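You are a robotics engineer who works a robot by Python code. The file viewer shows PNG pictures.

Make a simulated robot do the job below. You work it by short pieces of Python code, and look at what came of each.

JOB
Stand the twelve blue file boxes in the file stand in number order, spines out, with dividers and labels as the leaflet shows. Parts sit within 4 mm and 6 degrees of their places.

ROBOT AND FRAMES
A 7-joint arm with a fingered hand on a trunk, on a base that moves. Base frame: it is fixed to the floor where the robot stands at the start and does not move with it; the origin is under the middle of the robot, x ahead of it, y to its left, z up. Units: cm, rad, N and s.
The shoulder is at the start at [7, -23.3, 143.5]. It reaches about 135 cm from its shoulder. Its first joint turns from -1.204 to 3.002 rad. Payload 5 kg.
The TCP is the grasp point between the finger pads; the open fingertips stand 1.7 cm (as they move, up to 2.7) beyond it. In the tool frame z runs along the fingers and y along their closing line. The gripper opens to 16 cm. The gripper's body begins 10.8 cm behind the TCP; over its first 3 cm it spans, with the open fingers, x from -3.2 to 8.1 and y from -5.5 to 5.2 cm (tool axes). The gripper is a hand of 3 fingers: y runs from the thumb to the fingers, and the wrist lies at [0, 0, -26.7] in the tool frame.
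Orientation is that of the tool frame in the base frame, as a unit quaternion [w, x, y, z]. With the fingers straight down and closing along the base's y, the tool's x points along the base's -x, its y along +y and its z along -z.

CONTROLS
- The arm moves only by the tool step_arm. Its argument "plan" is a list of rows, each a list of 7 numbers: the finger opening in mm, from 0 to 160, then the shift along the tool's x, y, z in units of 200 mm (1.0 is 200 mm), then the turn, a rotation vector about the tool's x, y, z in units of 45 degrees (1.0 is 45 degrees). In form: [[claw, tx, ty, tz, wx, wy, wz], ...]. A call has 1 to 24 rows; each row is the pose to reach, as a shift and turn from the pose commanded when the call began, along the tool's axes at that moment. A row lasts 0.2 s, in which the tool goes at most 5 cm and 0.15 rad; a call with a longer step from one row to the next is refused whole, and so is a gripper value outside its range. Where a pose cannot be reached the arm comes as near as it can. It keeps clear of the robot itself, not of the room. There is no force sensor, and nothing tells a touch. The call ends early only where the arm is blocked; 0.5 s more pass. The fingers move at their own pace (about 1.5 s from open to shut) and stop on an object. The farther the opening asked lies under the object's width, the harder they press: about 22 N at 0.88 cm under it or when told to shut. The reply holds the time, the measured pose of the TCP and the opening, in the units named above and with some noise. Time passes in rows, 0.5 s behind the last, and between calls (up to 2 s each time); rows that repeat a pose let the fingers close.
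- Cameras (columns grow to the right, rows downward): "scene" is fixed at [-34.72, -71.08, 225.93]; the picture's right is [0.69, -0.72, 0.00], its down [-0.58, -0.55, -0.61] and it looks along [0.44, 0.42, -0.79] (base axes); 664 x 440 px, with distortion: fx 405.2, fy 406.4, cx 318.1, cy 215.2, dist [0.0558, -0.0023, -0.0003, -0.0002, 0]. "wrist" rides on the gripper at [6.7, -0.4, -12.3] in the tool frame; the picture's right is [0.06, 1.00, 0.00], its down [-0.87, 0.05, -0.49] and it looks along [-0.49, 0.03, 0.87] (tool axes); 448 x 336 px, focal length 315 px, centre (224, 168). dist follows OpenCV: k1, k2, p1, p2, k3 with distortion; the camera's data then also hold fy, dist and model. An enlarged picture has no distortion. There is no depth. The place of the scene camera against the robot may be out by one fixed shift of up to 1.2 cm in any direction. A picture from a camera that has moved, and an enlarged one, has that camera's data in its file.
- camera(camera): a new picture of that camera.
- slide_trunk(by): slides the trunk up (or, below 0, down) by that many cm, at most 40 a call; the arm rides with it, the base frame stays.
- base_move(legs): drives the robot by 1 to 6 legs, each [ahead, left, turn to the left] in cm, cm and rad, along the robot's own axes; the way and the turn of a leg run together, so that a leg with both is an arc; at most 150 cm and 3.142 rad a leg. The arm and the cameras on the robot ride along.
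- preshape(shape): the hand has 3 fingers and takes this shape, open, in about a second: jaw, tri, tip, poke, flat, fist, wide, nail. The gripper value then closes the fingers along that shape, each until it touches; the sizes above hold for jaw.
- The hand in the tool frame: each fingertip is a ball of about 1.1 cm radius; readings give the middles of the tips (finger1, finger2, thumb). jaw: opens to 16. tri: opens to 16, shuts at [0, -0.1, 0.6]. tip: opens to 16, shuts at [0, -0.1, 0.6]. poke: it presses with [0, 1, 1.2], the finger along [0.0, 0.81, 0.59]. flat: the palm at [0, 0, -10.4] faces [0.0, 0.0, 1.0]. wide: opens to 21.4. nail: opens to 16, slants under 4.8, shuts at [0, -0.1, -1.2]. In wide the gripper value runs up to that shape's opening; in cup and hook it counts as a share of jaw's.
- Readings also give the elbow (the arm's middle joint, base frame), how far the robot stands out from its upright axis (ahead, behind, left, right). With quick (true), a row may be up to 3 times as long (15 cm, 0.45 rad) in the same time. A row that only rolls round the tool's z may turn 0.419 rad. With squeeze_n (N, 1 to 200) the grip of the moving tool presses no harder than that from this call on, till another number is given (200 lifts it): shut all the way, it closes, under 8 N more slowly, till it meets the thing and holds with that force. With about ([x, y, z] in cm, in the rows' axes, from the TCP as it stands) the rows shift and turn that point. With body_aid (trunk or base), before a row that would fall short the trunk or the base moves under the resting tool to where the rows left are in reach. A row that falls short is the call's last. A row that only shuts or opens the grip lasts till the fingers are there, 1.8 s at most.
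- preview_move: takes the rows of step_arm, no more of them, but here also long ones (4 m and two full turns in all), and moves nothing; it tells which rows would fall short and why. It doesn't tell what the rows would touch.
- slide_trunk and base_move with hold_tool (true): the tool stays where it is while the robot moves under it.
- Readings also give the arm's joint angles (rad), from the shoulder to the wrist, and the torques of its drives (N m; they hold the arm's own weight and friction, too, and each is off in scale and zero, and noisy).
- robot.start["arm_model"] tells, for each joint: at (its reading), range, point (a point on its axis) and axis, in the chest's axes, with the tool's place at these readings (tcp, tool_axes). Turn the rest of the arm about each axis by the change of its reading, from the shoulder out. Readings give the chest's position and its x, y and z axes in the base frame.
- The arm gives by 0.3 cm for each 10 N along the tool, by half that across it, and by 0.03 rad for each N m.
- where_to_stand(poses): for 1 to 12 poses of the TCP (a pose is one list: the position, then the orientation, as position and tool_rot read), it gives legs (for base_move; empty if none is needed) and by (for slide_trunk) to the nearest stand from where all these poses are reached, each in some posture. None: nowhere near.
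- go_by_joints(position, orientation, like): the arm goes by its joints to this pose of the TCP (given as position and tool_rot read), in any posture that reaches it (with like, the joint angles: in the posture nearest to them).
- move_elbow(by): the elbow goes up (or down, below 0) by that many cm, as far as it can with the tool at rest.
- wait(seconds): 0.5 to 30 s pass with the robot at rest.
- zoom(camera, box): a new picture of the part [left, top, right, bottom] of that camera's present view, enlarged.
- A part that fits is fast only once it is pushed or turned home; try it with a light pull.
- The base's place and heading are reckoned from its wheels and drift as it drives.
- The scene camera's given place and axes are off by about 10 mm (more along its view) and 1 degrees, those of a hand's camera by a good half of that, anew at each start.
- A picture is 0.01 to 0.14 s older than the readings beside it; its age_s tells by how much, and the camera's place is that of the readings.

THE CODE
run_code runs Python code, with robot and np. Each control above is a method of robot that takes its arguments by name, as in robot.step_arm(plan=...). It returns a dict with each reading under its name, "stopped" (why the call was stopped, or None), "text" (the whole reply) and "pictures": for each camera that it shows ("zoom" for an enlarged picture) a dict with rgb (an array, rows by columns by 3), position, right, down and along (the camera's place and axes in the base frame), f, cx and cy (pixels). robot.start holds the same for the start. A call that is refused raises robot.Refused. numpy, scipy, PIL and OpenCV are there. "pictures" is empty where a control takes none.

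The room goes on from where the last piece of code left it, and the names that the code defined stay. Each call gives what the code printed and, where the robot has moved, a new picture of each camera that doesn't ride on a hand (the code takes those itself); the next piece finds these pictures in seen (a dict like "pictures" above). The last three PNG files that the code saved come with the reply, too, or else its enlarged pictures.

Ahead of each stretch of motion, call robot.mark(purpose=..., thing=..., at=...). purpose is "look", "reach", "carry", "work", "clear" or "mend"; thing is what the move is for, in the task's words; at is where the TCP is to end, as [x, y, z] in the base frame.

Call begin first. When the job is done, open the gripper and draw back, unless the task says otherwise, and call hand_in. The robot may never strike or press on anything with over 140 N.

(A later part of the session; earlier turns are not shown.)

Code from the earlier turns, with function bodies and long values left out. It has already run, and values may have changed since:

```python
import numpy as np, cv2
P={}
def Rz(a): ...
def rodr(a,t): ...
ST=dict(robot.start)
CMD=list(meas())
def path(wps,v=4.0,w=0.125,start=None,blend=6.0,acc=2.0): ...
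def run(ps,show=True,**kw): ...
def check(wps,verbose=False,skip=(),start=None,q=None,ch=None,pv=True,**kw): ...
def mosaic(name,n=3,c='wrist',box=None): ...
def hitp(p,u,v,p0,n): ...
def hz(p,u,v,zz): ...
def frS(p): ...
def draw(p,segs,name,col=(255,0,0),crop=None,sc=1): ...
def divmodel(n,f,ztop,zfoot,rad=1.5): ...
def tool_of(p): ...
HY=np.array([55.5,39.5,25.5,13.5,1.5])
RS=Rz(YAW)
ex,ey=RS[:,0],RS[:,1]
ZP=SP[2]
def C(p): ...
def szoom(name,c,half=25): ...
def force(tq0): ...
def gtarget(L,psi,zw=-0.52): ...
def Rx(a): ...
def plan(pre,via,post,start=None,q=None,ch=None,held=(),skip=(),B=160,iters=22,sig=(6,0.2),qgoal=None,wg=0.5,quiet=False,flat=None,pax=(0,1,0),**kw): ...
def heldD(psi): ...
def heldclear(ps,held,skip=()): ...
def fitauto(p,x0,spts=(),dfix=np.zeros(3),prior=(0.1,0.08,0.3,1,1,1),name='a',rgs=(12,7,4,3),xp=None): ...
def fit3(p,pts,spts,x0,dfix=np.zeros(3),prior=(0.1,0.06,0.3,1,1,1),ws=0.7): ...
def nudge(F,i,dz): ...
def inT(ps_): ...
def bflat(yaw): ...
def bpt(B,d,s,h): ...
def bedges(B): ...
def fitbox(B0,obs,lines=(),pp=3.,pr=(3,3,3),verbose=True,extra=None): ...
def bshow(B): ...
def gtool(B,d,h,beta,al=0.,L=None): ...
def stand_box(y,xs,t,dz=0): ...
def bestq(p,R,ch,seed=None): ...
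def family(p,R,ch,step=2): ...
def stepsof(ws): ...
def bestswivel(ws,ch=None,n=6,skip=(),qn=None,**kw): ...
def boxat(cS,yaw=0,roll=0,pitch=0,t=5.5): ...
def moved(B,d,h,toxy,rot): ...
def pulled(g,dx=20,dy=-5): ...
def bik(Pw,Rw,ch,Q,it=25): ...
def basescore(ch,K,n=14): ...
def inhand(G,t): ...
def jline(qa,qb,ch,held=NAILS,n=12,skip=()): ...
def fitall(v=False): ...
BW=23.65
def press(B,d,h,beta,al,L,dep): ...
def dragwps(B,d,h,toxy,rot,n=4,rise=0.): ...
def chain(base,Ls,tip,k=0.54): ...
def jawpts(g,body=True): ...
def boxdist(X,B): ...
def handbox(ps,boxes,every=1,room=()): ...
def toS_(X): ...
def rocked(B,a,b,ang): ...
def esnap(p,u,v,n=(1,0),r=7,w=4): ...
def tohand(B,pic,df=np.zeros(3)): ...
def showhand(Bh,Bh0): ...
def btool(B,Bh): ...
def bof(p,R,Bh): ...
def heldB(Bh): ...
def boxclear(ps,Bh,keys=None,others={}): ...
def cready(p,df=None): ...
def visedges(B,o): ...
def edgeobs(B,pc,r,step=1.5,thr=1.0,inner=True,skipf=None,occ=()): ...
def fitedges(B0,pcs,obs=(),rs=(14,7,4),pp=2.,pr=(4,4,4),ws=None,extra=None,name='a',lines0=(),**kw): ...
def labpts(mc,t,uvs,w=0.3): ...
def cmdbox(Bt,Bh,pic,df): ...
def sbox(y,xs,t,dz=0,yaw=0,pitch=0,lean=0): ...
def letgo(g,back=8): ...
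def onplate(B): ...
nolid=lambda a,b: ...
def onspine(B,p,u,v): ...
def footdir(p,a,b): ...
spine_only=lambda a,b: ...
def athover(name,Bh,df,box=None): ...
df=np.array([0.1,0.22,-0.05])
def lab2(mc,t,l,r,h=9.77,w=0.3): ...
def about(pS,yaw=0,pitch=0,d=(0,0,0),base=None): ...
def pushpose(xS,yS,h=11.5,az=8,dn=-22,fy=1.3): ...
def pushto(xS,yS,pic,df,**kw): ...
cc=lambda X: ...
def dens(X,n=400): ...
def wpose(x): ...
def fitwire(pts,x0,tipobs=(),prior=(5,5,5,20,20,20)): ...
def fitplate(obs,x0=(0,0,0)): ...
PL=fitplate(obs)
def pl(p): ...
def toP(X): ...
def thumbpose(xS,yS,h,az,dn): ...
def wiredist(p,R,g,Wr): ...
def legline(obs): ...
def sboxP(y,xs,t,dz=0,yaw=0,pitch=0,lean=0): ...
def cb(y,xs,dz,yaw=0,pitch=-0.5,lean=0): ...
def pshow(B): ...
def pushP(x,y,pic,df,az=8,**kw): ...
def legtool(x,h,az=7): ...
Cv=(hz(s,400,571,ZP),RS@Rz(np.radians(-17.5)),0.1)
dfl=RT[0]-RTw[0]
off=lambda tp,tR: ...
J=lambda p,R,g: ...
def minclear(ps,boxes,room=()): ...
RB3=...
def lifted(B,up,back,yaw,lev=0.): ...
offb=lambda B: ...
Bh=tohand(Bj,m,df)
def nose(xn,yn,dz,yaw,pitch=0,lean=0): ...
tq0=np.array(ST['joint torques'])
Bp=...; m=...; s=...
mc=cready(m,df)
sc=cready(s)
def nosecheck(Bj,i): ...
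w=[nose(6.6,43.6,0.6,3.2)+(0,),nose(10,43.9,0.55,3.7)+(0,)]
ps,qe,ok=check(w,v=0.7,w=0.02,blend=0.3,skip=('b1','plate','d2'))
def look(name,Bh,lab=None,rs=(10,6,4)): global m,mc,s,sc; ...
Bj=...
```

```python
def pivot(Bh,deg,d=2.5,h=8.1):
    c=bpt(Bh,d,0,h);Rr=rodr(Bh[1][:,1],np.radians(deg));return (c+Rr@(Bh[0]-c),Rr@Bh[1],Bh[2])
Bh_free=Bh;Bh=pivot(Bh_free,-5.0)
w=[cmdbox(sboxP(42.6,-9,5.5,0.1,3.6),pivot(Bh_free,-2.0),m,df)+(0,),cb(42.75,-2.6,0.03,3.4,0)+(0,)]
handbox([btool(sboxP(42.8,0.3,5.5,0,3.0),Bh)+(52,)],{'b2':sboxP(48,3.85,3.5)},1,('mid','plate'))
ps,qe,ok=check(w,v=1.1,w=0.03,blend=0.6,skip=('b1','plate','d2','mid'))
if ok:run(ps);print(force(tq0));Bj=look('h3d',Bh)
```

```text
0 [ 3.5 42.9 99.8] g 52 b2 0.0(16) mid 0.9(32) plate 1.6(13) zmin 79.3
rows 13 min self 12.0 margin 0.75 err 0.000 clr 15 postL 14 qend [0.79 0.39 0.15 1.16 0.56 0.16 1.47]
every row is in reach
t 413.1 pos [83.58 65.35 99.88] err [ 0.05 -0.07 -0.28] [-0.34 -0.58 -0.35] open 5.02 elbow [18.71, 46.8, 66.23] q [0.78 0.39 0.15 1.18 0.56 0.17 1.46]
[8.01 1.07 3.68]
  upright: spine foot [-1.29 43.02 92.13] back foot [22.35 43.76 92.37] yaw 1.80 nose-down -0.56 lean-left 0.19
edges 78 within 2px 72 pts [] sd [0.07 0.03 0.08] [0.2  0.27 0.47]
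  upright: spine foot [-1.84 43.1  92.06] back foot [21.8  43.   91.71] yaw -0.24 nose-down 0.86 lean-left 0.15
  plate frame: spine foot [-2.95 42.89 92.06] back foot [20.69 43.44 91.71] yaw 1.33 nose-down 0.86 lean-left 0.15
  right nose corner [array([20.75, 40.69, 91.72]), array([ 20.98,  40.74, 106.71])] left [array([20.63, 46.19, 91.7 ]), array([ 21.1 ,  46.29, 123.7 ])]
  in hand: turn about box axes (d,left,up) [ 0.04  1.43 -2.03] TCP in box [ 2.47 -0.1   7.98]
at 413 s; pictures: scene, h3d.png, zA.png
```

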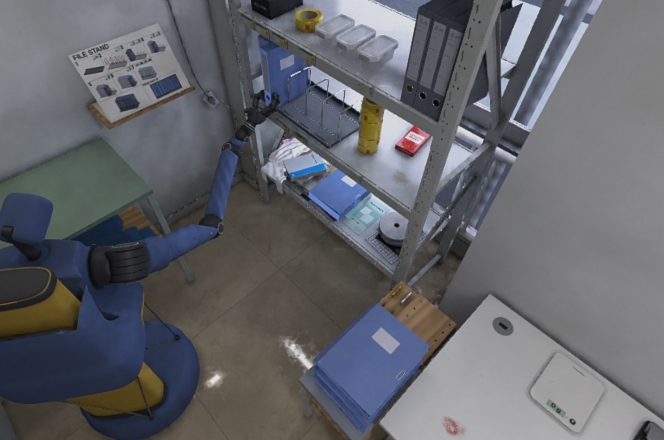

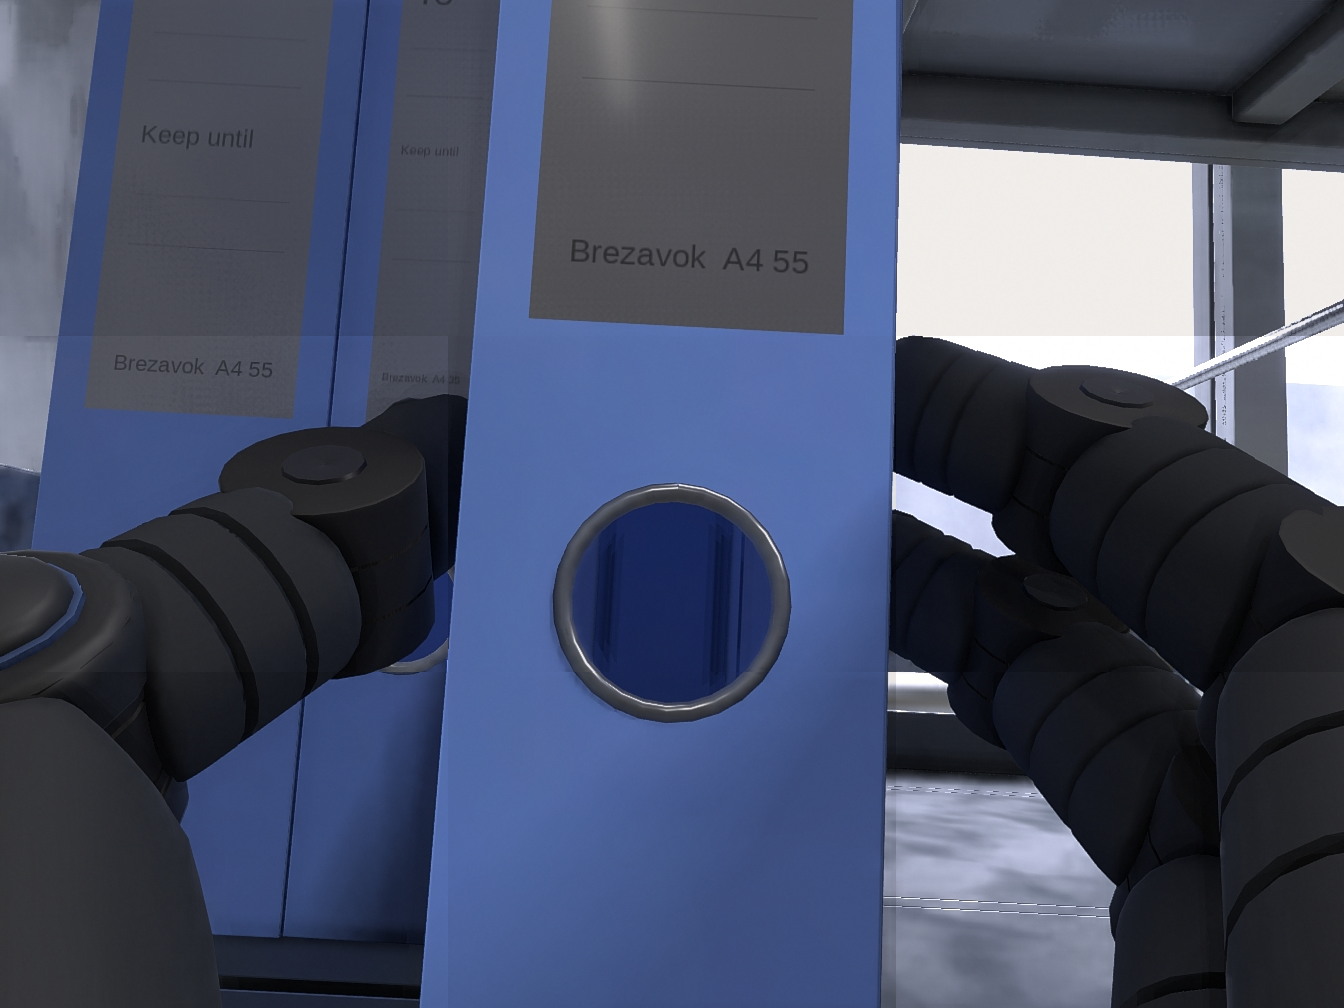

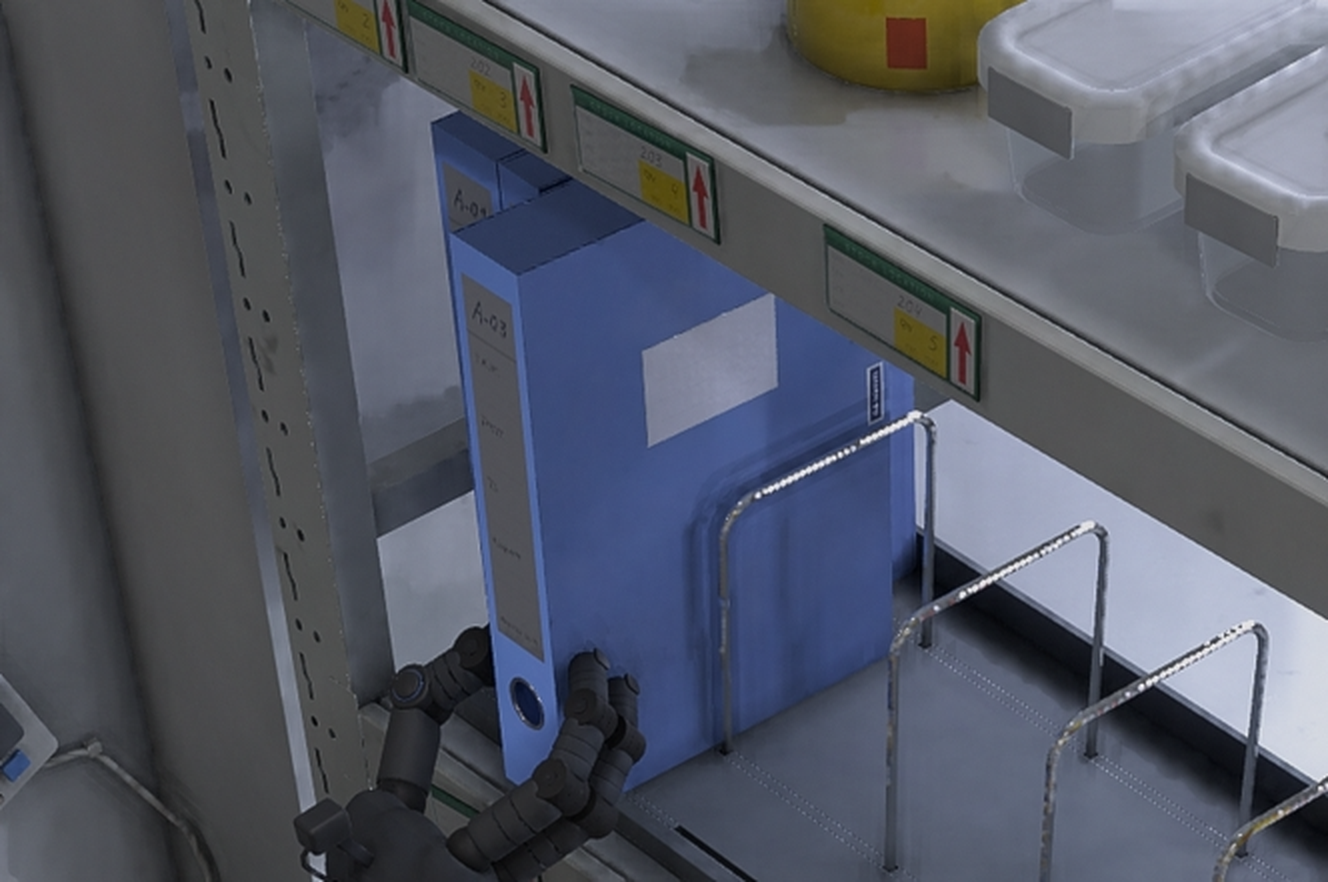

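```python
pT,RT_=tool_of(m);print('thumb',toP(pT+df+RT_@ST['fingertips'][2]),'nose by scene',toP(hz(s,891,655,ZP)),'b1/b2 foot',toP(hz(m,281,937,ZP-df[2])+df))
eP=RS@Rz(np.radians(PL[2]))
def relP(dx,dy=0,dz=0):return CMD[0]+eP@[dx,dy,dz],CMD[1]
tq1=np.array(ST['joint torques'])
ps,qe,ok=check([relP(2.75,0,0.05)+(0,)],v=0.7,skip=('b1','plate','d2','mid'))
if ok:run(ps);print(force(tq1));Bj=look('h3e',Bh)
```

```text
thumb [ -0.07  46.62 100.3 ] nose by scene [20.67 40.12 91.97] b1/b2 foot [ 3.69 49.71 91.97]
rows 6 min self 13.6 margin 0.79 err 0.000 clr 14 postL 14 qend [0.83 0.4  0.16 1.06 0.53 0.21 1.49]
every row is in reach
t 414.7 pos [ 86.28  65.04 100.36] err [ 0.02 -0.07  0.15] [-0.33 -0.58 -0.1 ] open 5.02 elbow [20.18, 47.51, 68.25] q [0.83 0.4  0.15 1.09 0.54 0.2  1.48]
[3.51 1.74 1.49]
  upright: spine foot [ 1.35 43.04 92.28] back foot [24.98 43.85 92.55] yaw 1.96 nose-down -0.65 lean-left 0.06
edges 72 within 2px 68 pts [] sd [0.09 0.04 0.1 ] [0.23 0.27 0.45]
  upright: spine foot [ 0.91 43.17 92.37] back foot [24.55 42.64 91.83] yaw -1.29 nose-down 1.31 lean-left 0.03
  plate frame: spine foot [-0.2  43.04 92.37] back foot [23.44 43.16 91.83] yaw 0.28 nose-down 1.31 lean-left 0.03
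  right nose corner [array([23.46, 40.41, 91.83]), array([ 23.8 ,  40.41, 106.82])] left [array([23.43, 45.91, 91.82]), array([ 24.16,  45.92, 123.82])]
  in hand: turn about box axes (d,left,up) [ 0.05  1.96 -3.24] TCP in box [ 2.28 -0.1   7.84]
at 415 s; pictures: scene, h3e.png, zA.png
```

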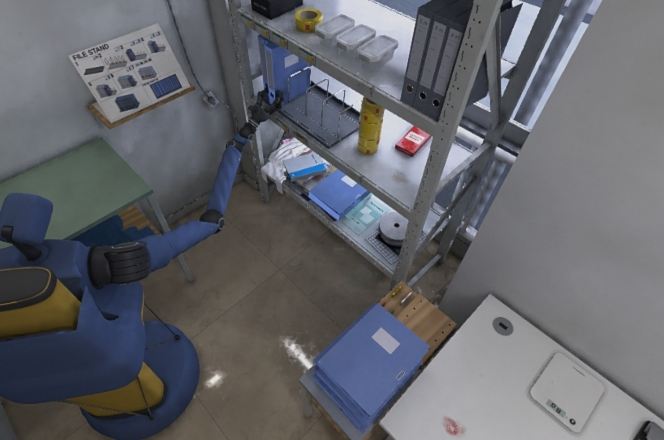

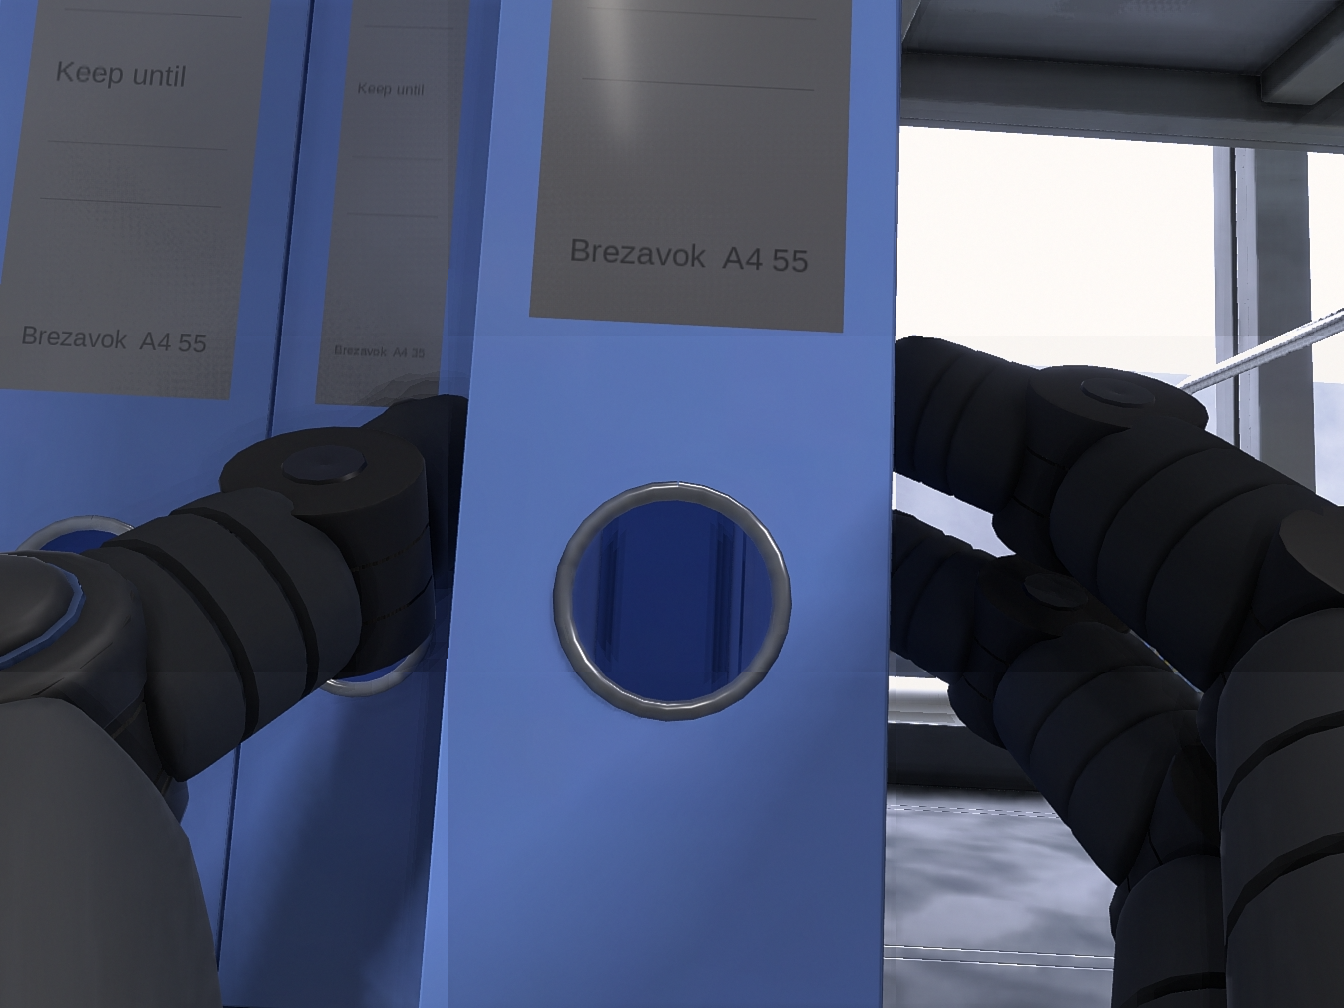

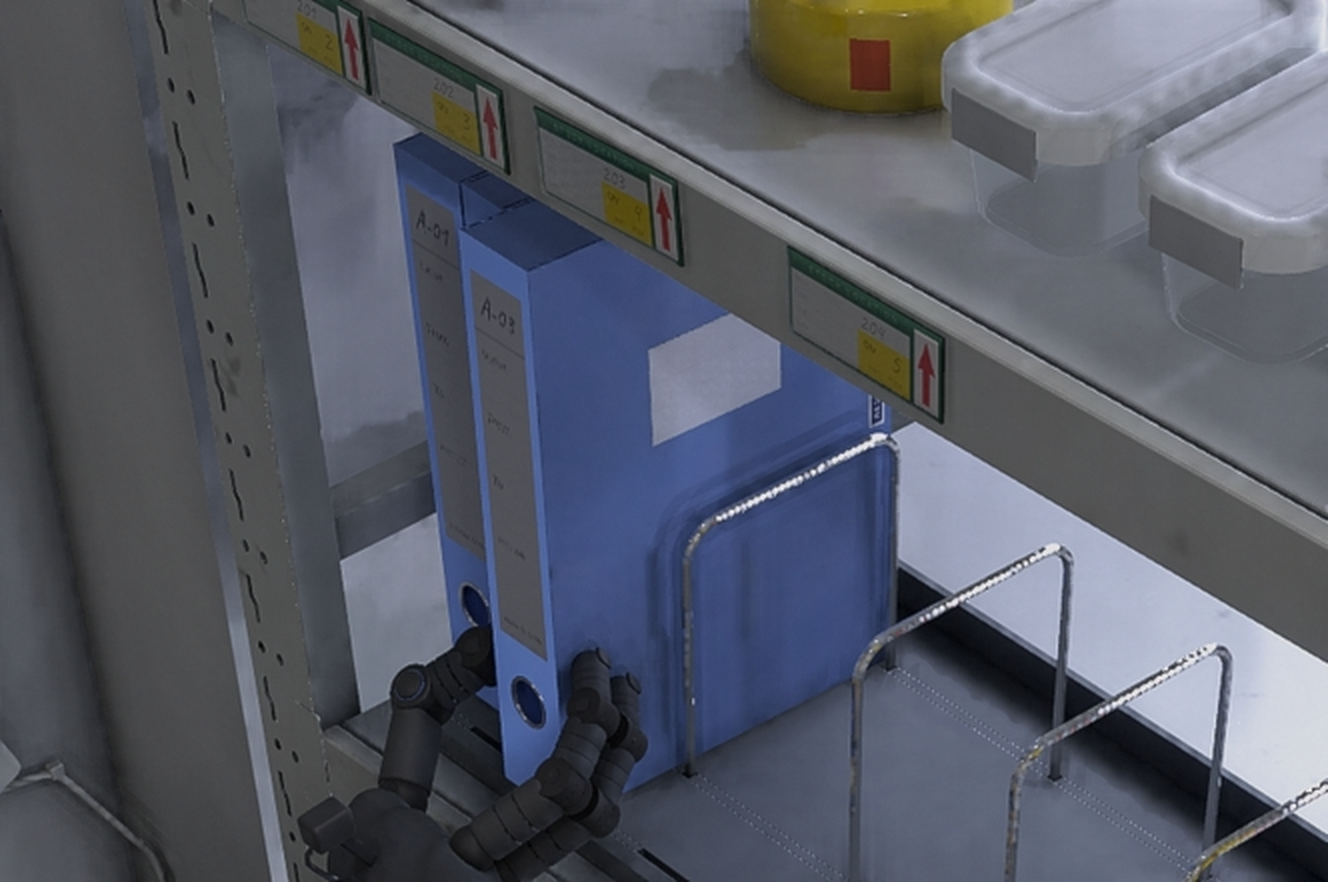

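```python
p,R=relP(0.15,-0.05,-0.3);run([(p,R,0.)],show=False)
robot.mark(purpose='clear',thing='file box A-03',at=list(map(float,CMD[0]-ex*5)))
run([(p,R,72.)],show=False)
ps,qe,ok=check([relP(-4.6,0,0.8)+(72,),pushP(-1.6,42.3,m,df,h=10.5)+(4,)],v=1.5,w=0.07,blend=0.5,skip=('b1','plate','d2','d1','mid'))
c=minclear([(p+df,R,g) for p,R,g in ps[1:]],{'b3':sboxP(42.9,-0.1,5.5),'b2':sboxP(48,3.7,3.5)},('mid','plate'))
if ok and c>0.3:run(ps);m=mosaic('p3');s=szoom('zA',frS([12,40,ZP+12]),40)
```

```text
rows 9 min self 13.2 margin 0.78 err 0.000 clr 14 postL 14 qend [ 0.75  0.37  0.19  1.43  0.48 -0.28  1.4 ]
every row is in reach
{'b3': (0.1, 4, 8), 'b2': (1.2, 0, 16), 'mid': (2.2, 0, 32), 'plate': (2.5, 0, 12)}
at 417 s; pictures: scene
```

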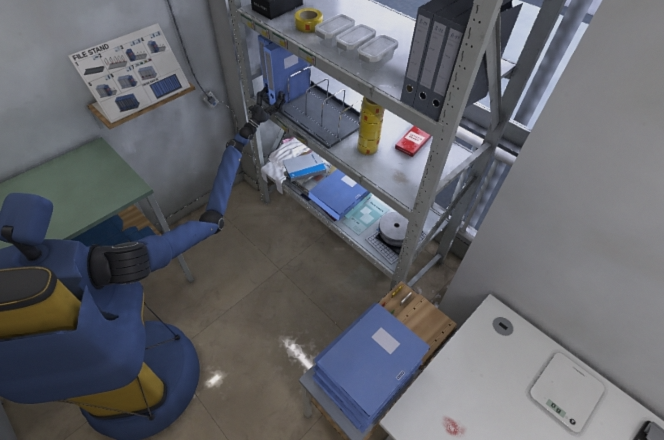

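```python
ps,qe,ok=check([relP(-5.6,0,0.8)+(72,),pushP(-1.8,42.3,m,df,h=10.5)+(4,)],v=1.5,w=0.07,blend=0.5,skip=('b1','plate','d2','d1','mid'))
c=minclear([(p+df,R,g) for p,R,g in ps[1:]],{'b3':sboxP(42.9,-0.1,5.5),'b2':sboxP(48,3.7,3.5)},('mid','plate'))
if ok and c>0.3:
    run(ps);m=mosaic('p3');s=szoom('zA',frS([12,40,ZP+12]),40)
```

```text
rows 10 min self 13.1 margin 0.77 err 0.000 clr 14 postL 14 qend [ 0.75  0.37  0.19  1.43  0.49 -0.29  1.4 ]
every row is in reach
{'b3': (0.7, 4, 8), 'b2': (1.2, 0, 16), 'mid': (2.1, 0, 32), 'plate': (2.4, 0, 12)}
t 419.1 pos [ 80.07  66.2  103.41] err [-0.03 -0.01 -0.01] [0.03 0.48 0.11] open 0.47 elbow [17.46, 46.49, 64.77] q [ 0.75  0.37  0.18  1.45  0.49 -0.3   1.38]
at 419 s; pictures: scene, p3.png, zA.png
```

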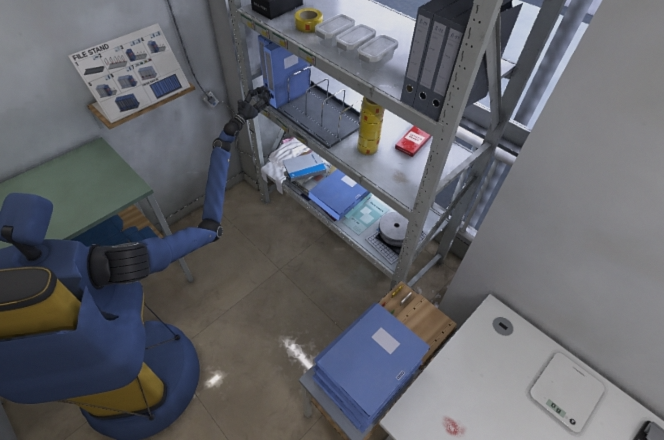

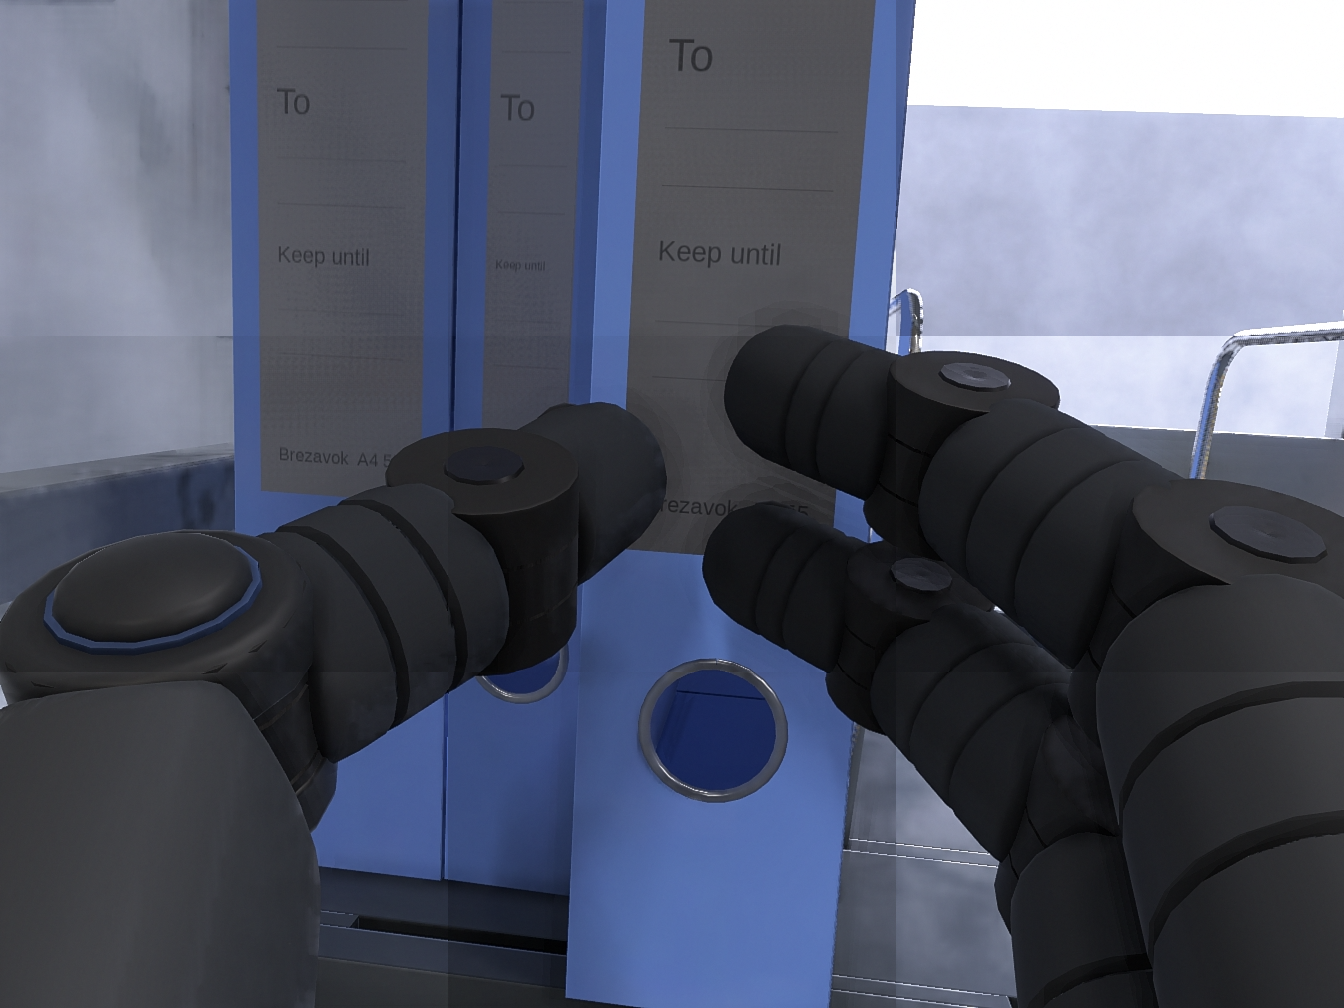

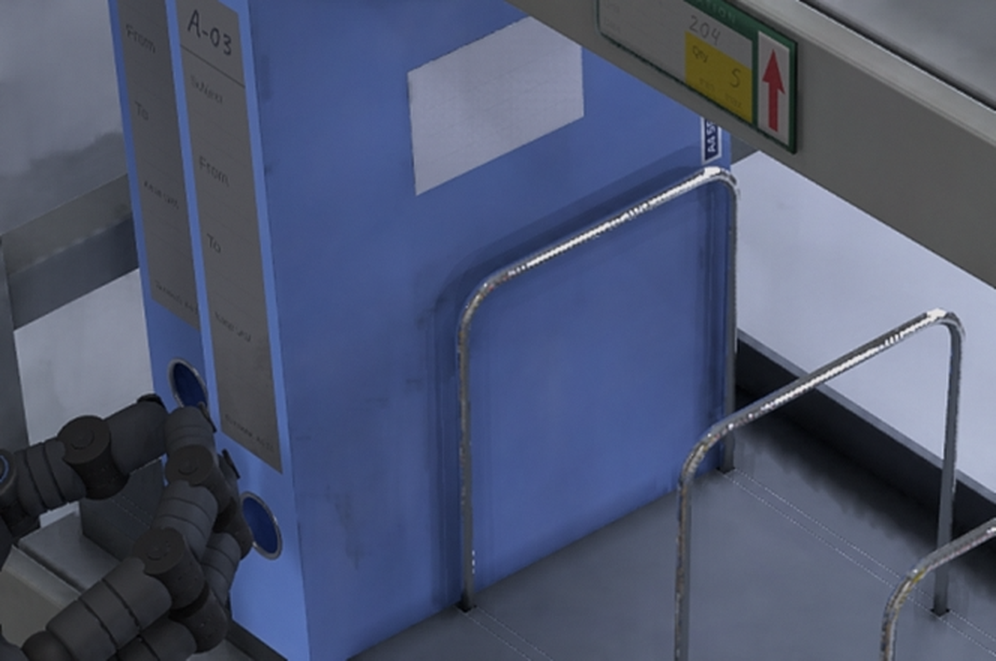

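```python
print([toP(hz(m,u,v,ZP-df[2])+df) for u,v in[(566,997),(443,880),(358,917)]])
s4=szoom('zB',frS(pl([23,39.7,ZP+3])),7)
mc=cready(m,df);B3=fitbox(sboxP(42.9,0,5.5),[(mc,(0,1,0),566,997),(mc,(0,0,6.22),713,730,0.5)],[(mc,(0,1,0),(0,1,32),607,3),(mc,(0,-1,0),(0,-1,32),913,3),(mc,(0,-1,0),(0,-1,32),830,1000)],extra=onplate);pshow(B3)
```

```text
[array([ 0.06, 45.65, 91.97]), array([ 3.82, 49.71, 91.97]), array([ 1.88, 51.07, 91.97])]
res [-1.3 -0.2 -0.  -1.9  0.3 -2.5  1.  -1.  -0.3 -2.1] sd [0.06 0.01 0.02] [0.04 0.06 1.27]
  upright: spine foot [ 1.34 43.06 91.95] back foot [24.98 43.47 91.95] yaw 1.00 nose-down 0.02 lean-left 0.12
  plate frame: spine foot [ 0.23 42.94 91.95] back foot [23.86 44.   91.95] yaw 2.56 nose-down 0.02 lean-left 0.12
at 419 s; pictures: zB.png
```

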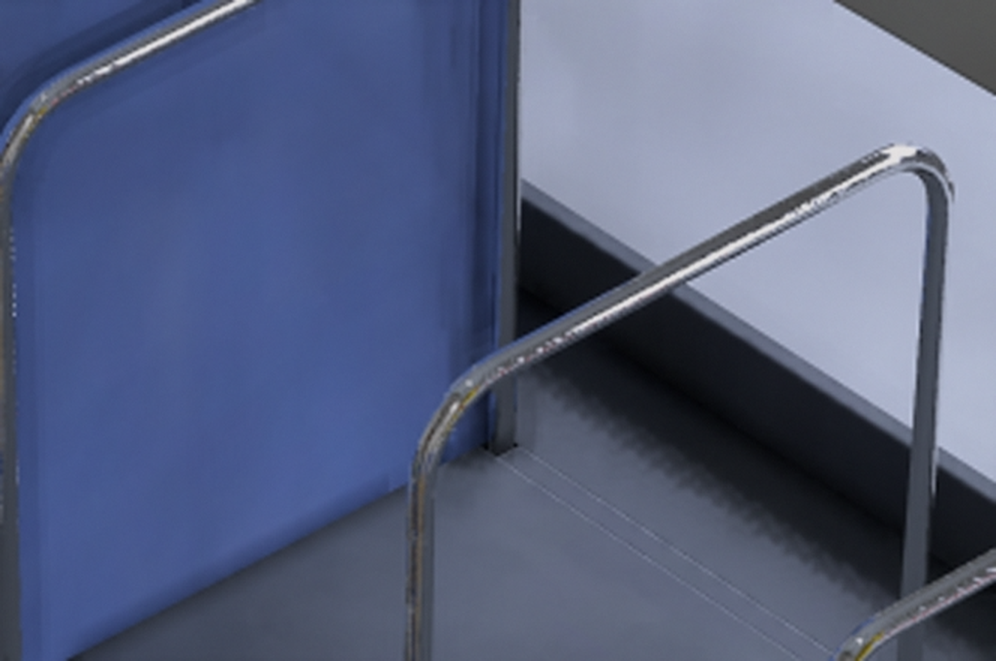

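```python
tq0=np.array(ST['joint torques'])
w3=pushP(4.0,42.2,m,df,h=10.5);ps,qe,ok=check([w3+(4,)],v=0.9,skip=('b1','plate','d2','d1'))
robot.mark(purpose='work',thing='file box A-03',at=list(map(float,w3[0])))
if ok:
    run(ps);print(force(tq0),ST['fingertips']);m=mosaic('p3b');s=szoom('zA',frS([12,40,ZP+12]),40)
    pT,RT_=tool_of(m);print('tip',toP(pT+df+RT_@ST['fingertips'][1]))
draw(s,[divmodel(frS(pl([7.9,y,0])),frS(pl([22.9,y,0])),ZP+15.6,ZP,2.1) for y in HY[1:4]],'a')
```

```text
rows 9 min self 13.2 margin 0.78 err 0.000 clr 8 mid 14 qend [ 0.82  0.41  0.19  1.27  0.44 -0.2   1.45]
every row is in reach
t 421.3 pos [ 85.45  65.57 103.68] err [-0.14  0.08 -0.05] [0.29 0.15 0.16] open 0.43 elbow [20.16, 46.77, 68.05] q [ 0.81  0.41  0.19  1.3   0.44 -0.21  1.44]
[ 5.25 -0.33  0.07] [[1.44, 1.33, 0.68], [-1.49, 1.14, 0.56], [-0.07, -1.34, 0.52]]
tip [  2.79  42.33 102.51]
at 421 s; pictures: scene, p3b.png, zA.png, a.png
```

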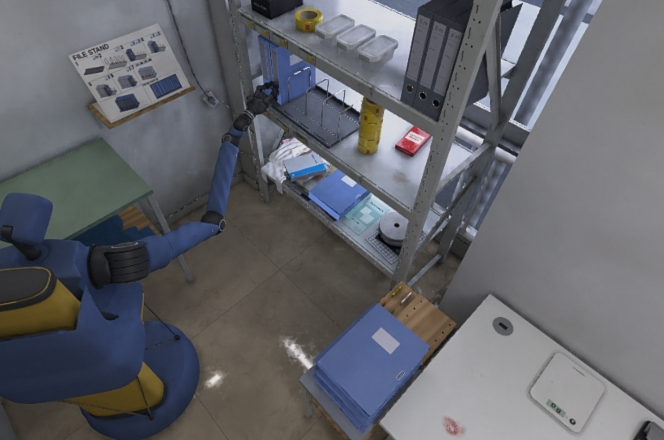

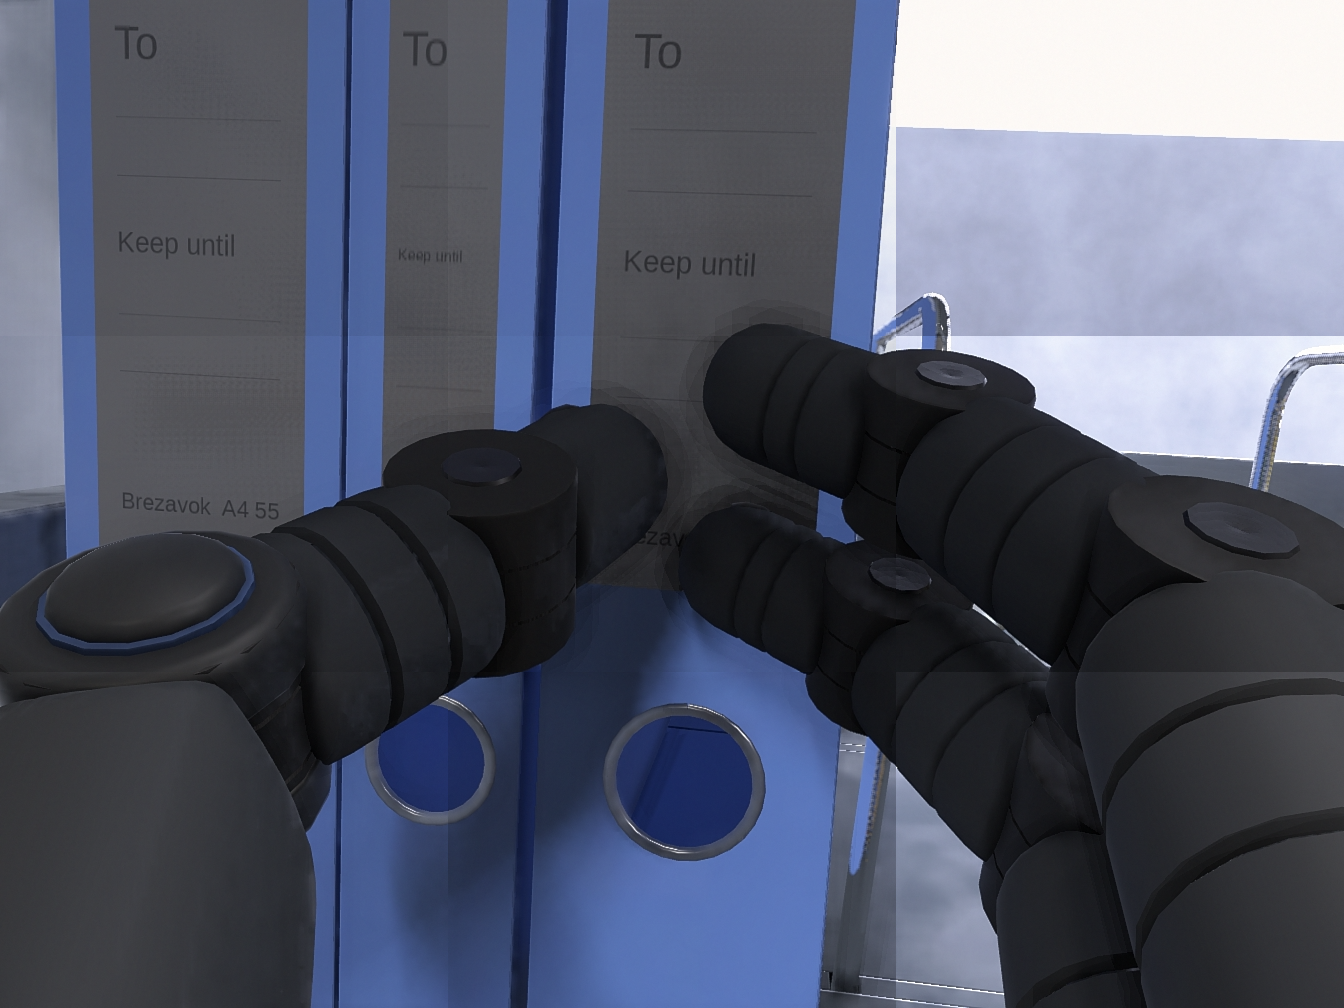

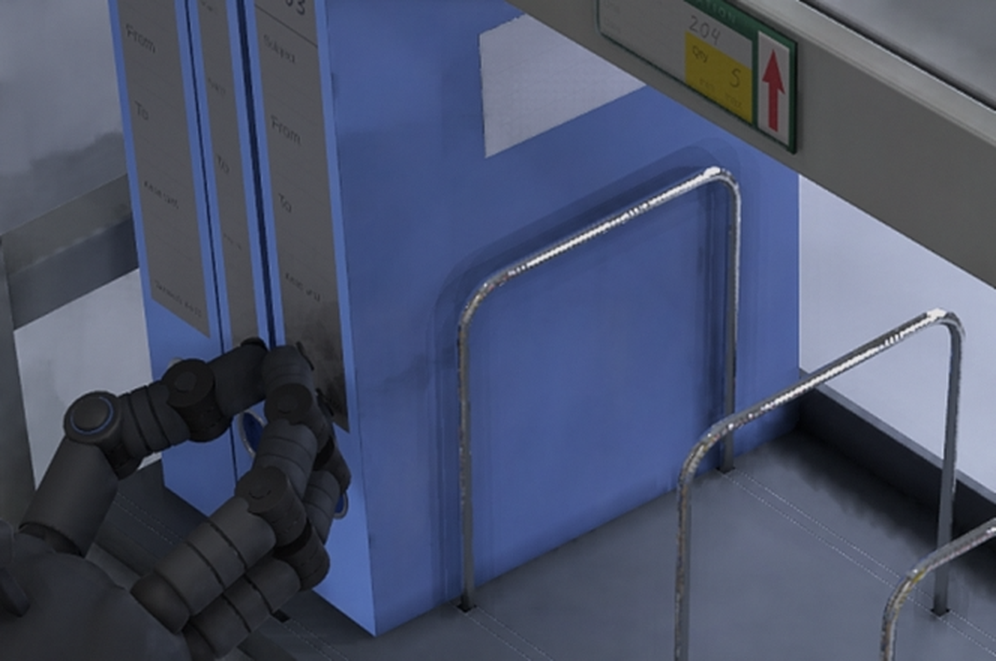

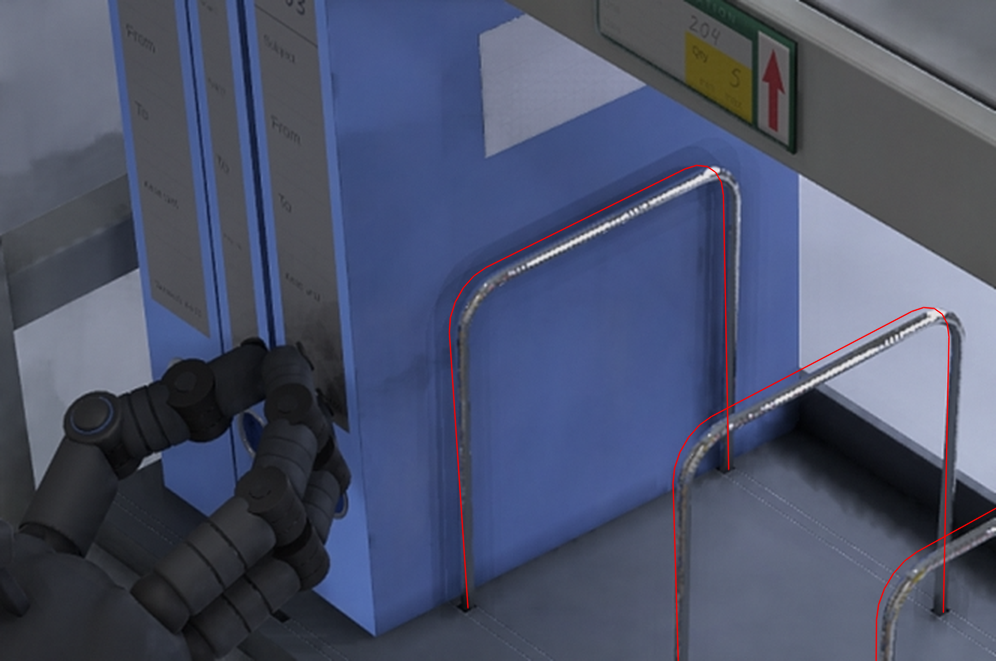

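```python
def onx(p,u,v,x=3.85,dfx=None):
    dfx=df if dfx is None else dfx
    return toP(hitp(p,u,v,frS(pl([x,0,0]))-dfx,eP[:,0])+dfx)[1:].round(2)
for nm,pts in[('b1L',[(56,5),(66,450)]),('b1R',[(347,5),(335,990)]),('b2L',[(353,5),(340,990)]),('b2R',[(545,5),(509,990)]),('b3L',[(566,5),(528,990)]),('b3R',[(897,5),(820,990)])]:print(nm,[onx(m,*p_) for p_ in pts])
print('leg foot',onx(m,846,980,7.9),'top',onx(m,937,340,7.9),'d3 leg',onx(m,1262,480,7.9))
print('scene b3 corner',toP(hz(s,376,636,ZP)),'back',toP(hz(s,798,428,ZP)),'b1 left',toP(hz(s,164,484,ZP)))
```

```text
b1L [array([ 55.15, 111.29]), array([ 55.15, 103.43])]
b1R [array([ 49.79, 111.38]), array([49.74, 93.26])]
b2L [array([ 49.68, 111.38]), array([49.64, 93.28])]
b2R [array([ 46.35, 111.43]), array([46.28, 93.73])]
b3L [array([ 45.99, 111.44]), array([45.92, 93.78])]
b3R [array([ 40.6 , 111.53]), array([40.49, 94.53])]
leg foot [39.55 92.15] top [ 38.86 106.54] d3 leg [ 32.18 104.09]
scene b3 corner [ 3.71 40.58 91.97] back [27.27 39.71 91.97] b1 left [ 3.65 55.41 91.97]
at 421 s; pictures: none, as the robot has not moved
```

```python
w=[relP(0,-0.62)+(4,)]
ps=path(w,v=0.25);run(ps,show=False);print(force(tq0),ST['fingertips'])
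m=mosaic('p3c')
for nm,pts in[('b1R',[(347,5)])]:pass
pa=CMD[0].copy()
w=[relP(-0.9,0)+(4,),relP(-0.9,6.1)+(4,),relP(0.05,6.1)+(4,)]
ps,qe,ok=check(w,v=1.5,blend=0.4,skip=('b1','plate','d2','d1'));run(ps,show=False);print(force(tq0),ST['fingertips'])
run(path([relP(0,-0.7)+(4,)],v=0.25),show=False);print(force(tq0),ST['fingertips']);m=mosaic('p3d')
```

```text
[ 5.92 -0.8   0.57] [[1.44, 1.33, 0.68], [-1.49, 1.18, 0.61], [-0.07, -1.34, 0.52]]
rows 8 min self 13.7 margin 0.77 err 0.000 clr 8 mid 14 qend [ 0.89  0.37  0.15  1.16  0.47 -0.13  1.43]
every row is in reach
[2.21 1.93 0.92] [[1.44, 1.33, 0.68], [-1.5, 1.05, 0.64], [-0.07, -1.34, 0.52]]
[5.34 0.27 1.18] [[1.44, 1.33, 0.68], [-1.52, 1.05, 0.48], [-0.07, -1.34, 0.52]]
at 426 s; pictures: scene, p3c.png, p3d.png
```

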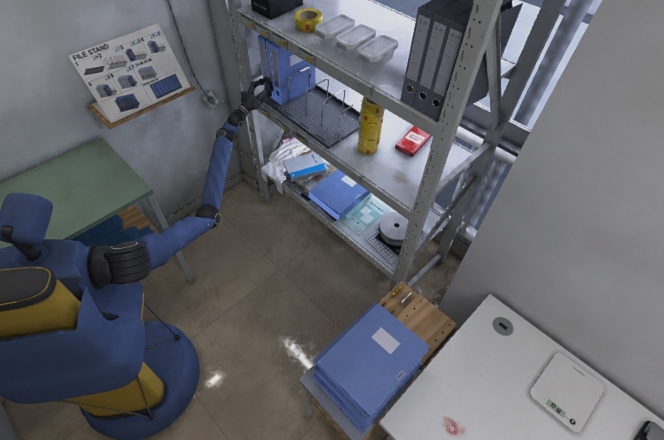

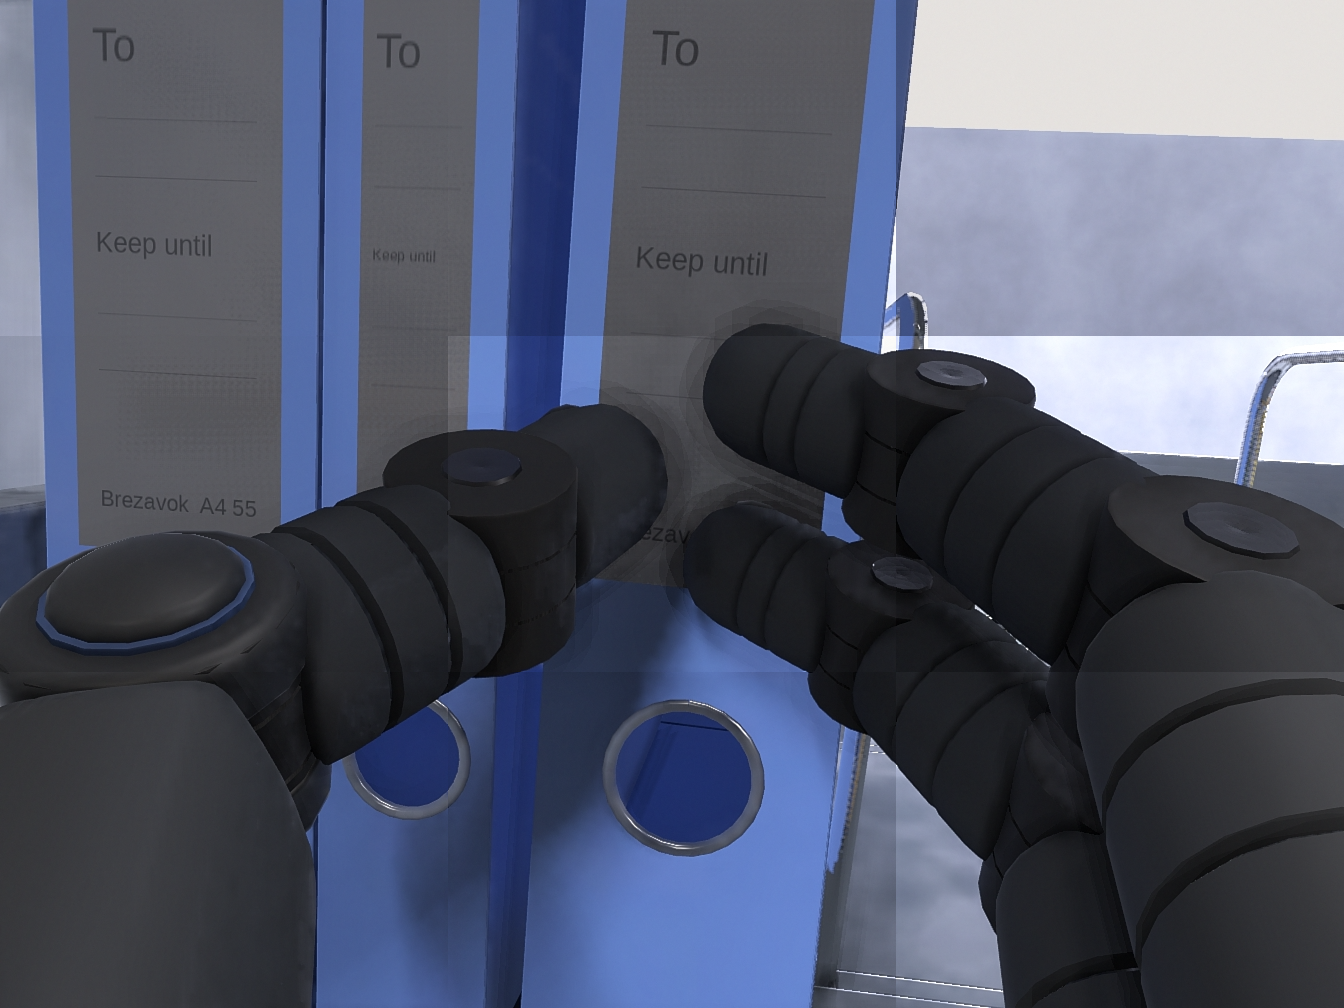

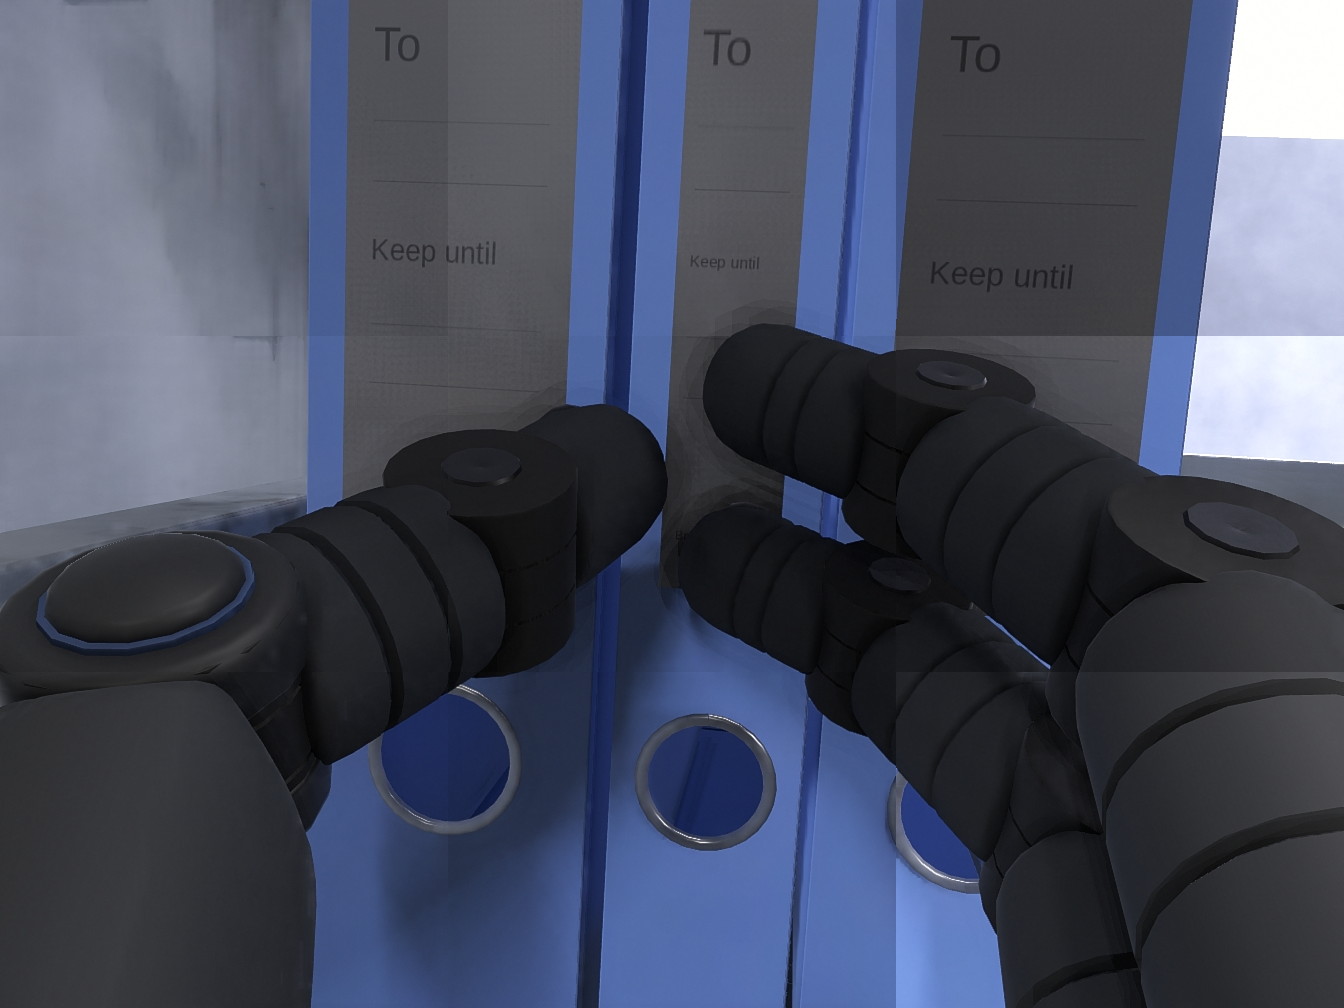

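```python
for nm,pts in[('b1L',[(311,5),(307,490)]),('b1R',[(623,5),(578,990)]),('b2L',[(649,5),(601,990)]),('b2R',[(861,5),(786,990)]),('b3L',[(877,5),(799,990)]),('b3R',[(1237,5),(1181,465)])]:print(nm,[onx(m,*p_) for p_ in pts])
s=szoom('zA',frS([12,40,ZP+12]),40)
```

```text
b1L [array([ 55.25, 111.38]), array([ 55.22, 102.97])]
b1R [array([ 49.81, 111.47]), array([49.72, 93.81])]
b2L [array([ 49.38, 111.48]), array([49.28, 93.88])]
b2R [array([ 45.92, 111.54]), array([45.84, 94.35])]
b3L [array([ 45.67, 111.54]), array([45.6 , 94.38])]
b3R [array([ 40.18, 111.64]), array([ 40.13, 104.48])]
at 426 s; pictures: zA.png
```

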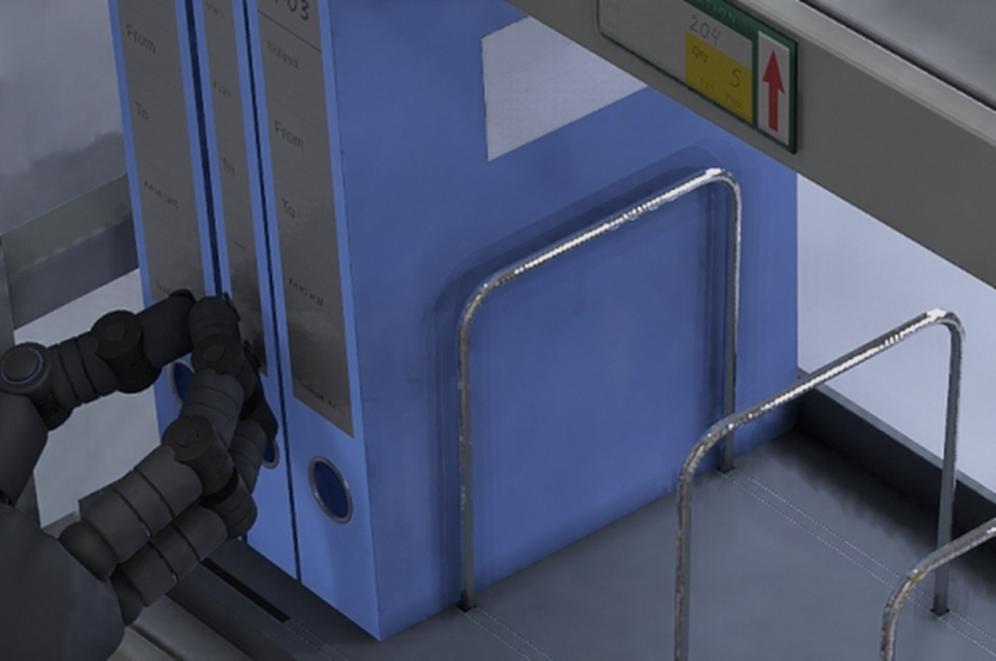

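```python
sp=szoom('zB',frS([10,0,48]),45);P['s_pile2']=sp
RBs=(RB3[0]+dfl,RB3[1],5.5);draw(sp,bedges(RBs),'a')
```

```text
at 426 s; pictures: zB.png, a.png
```

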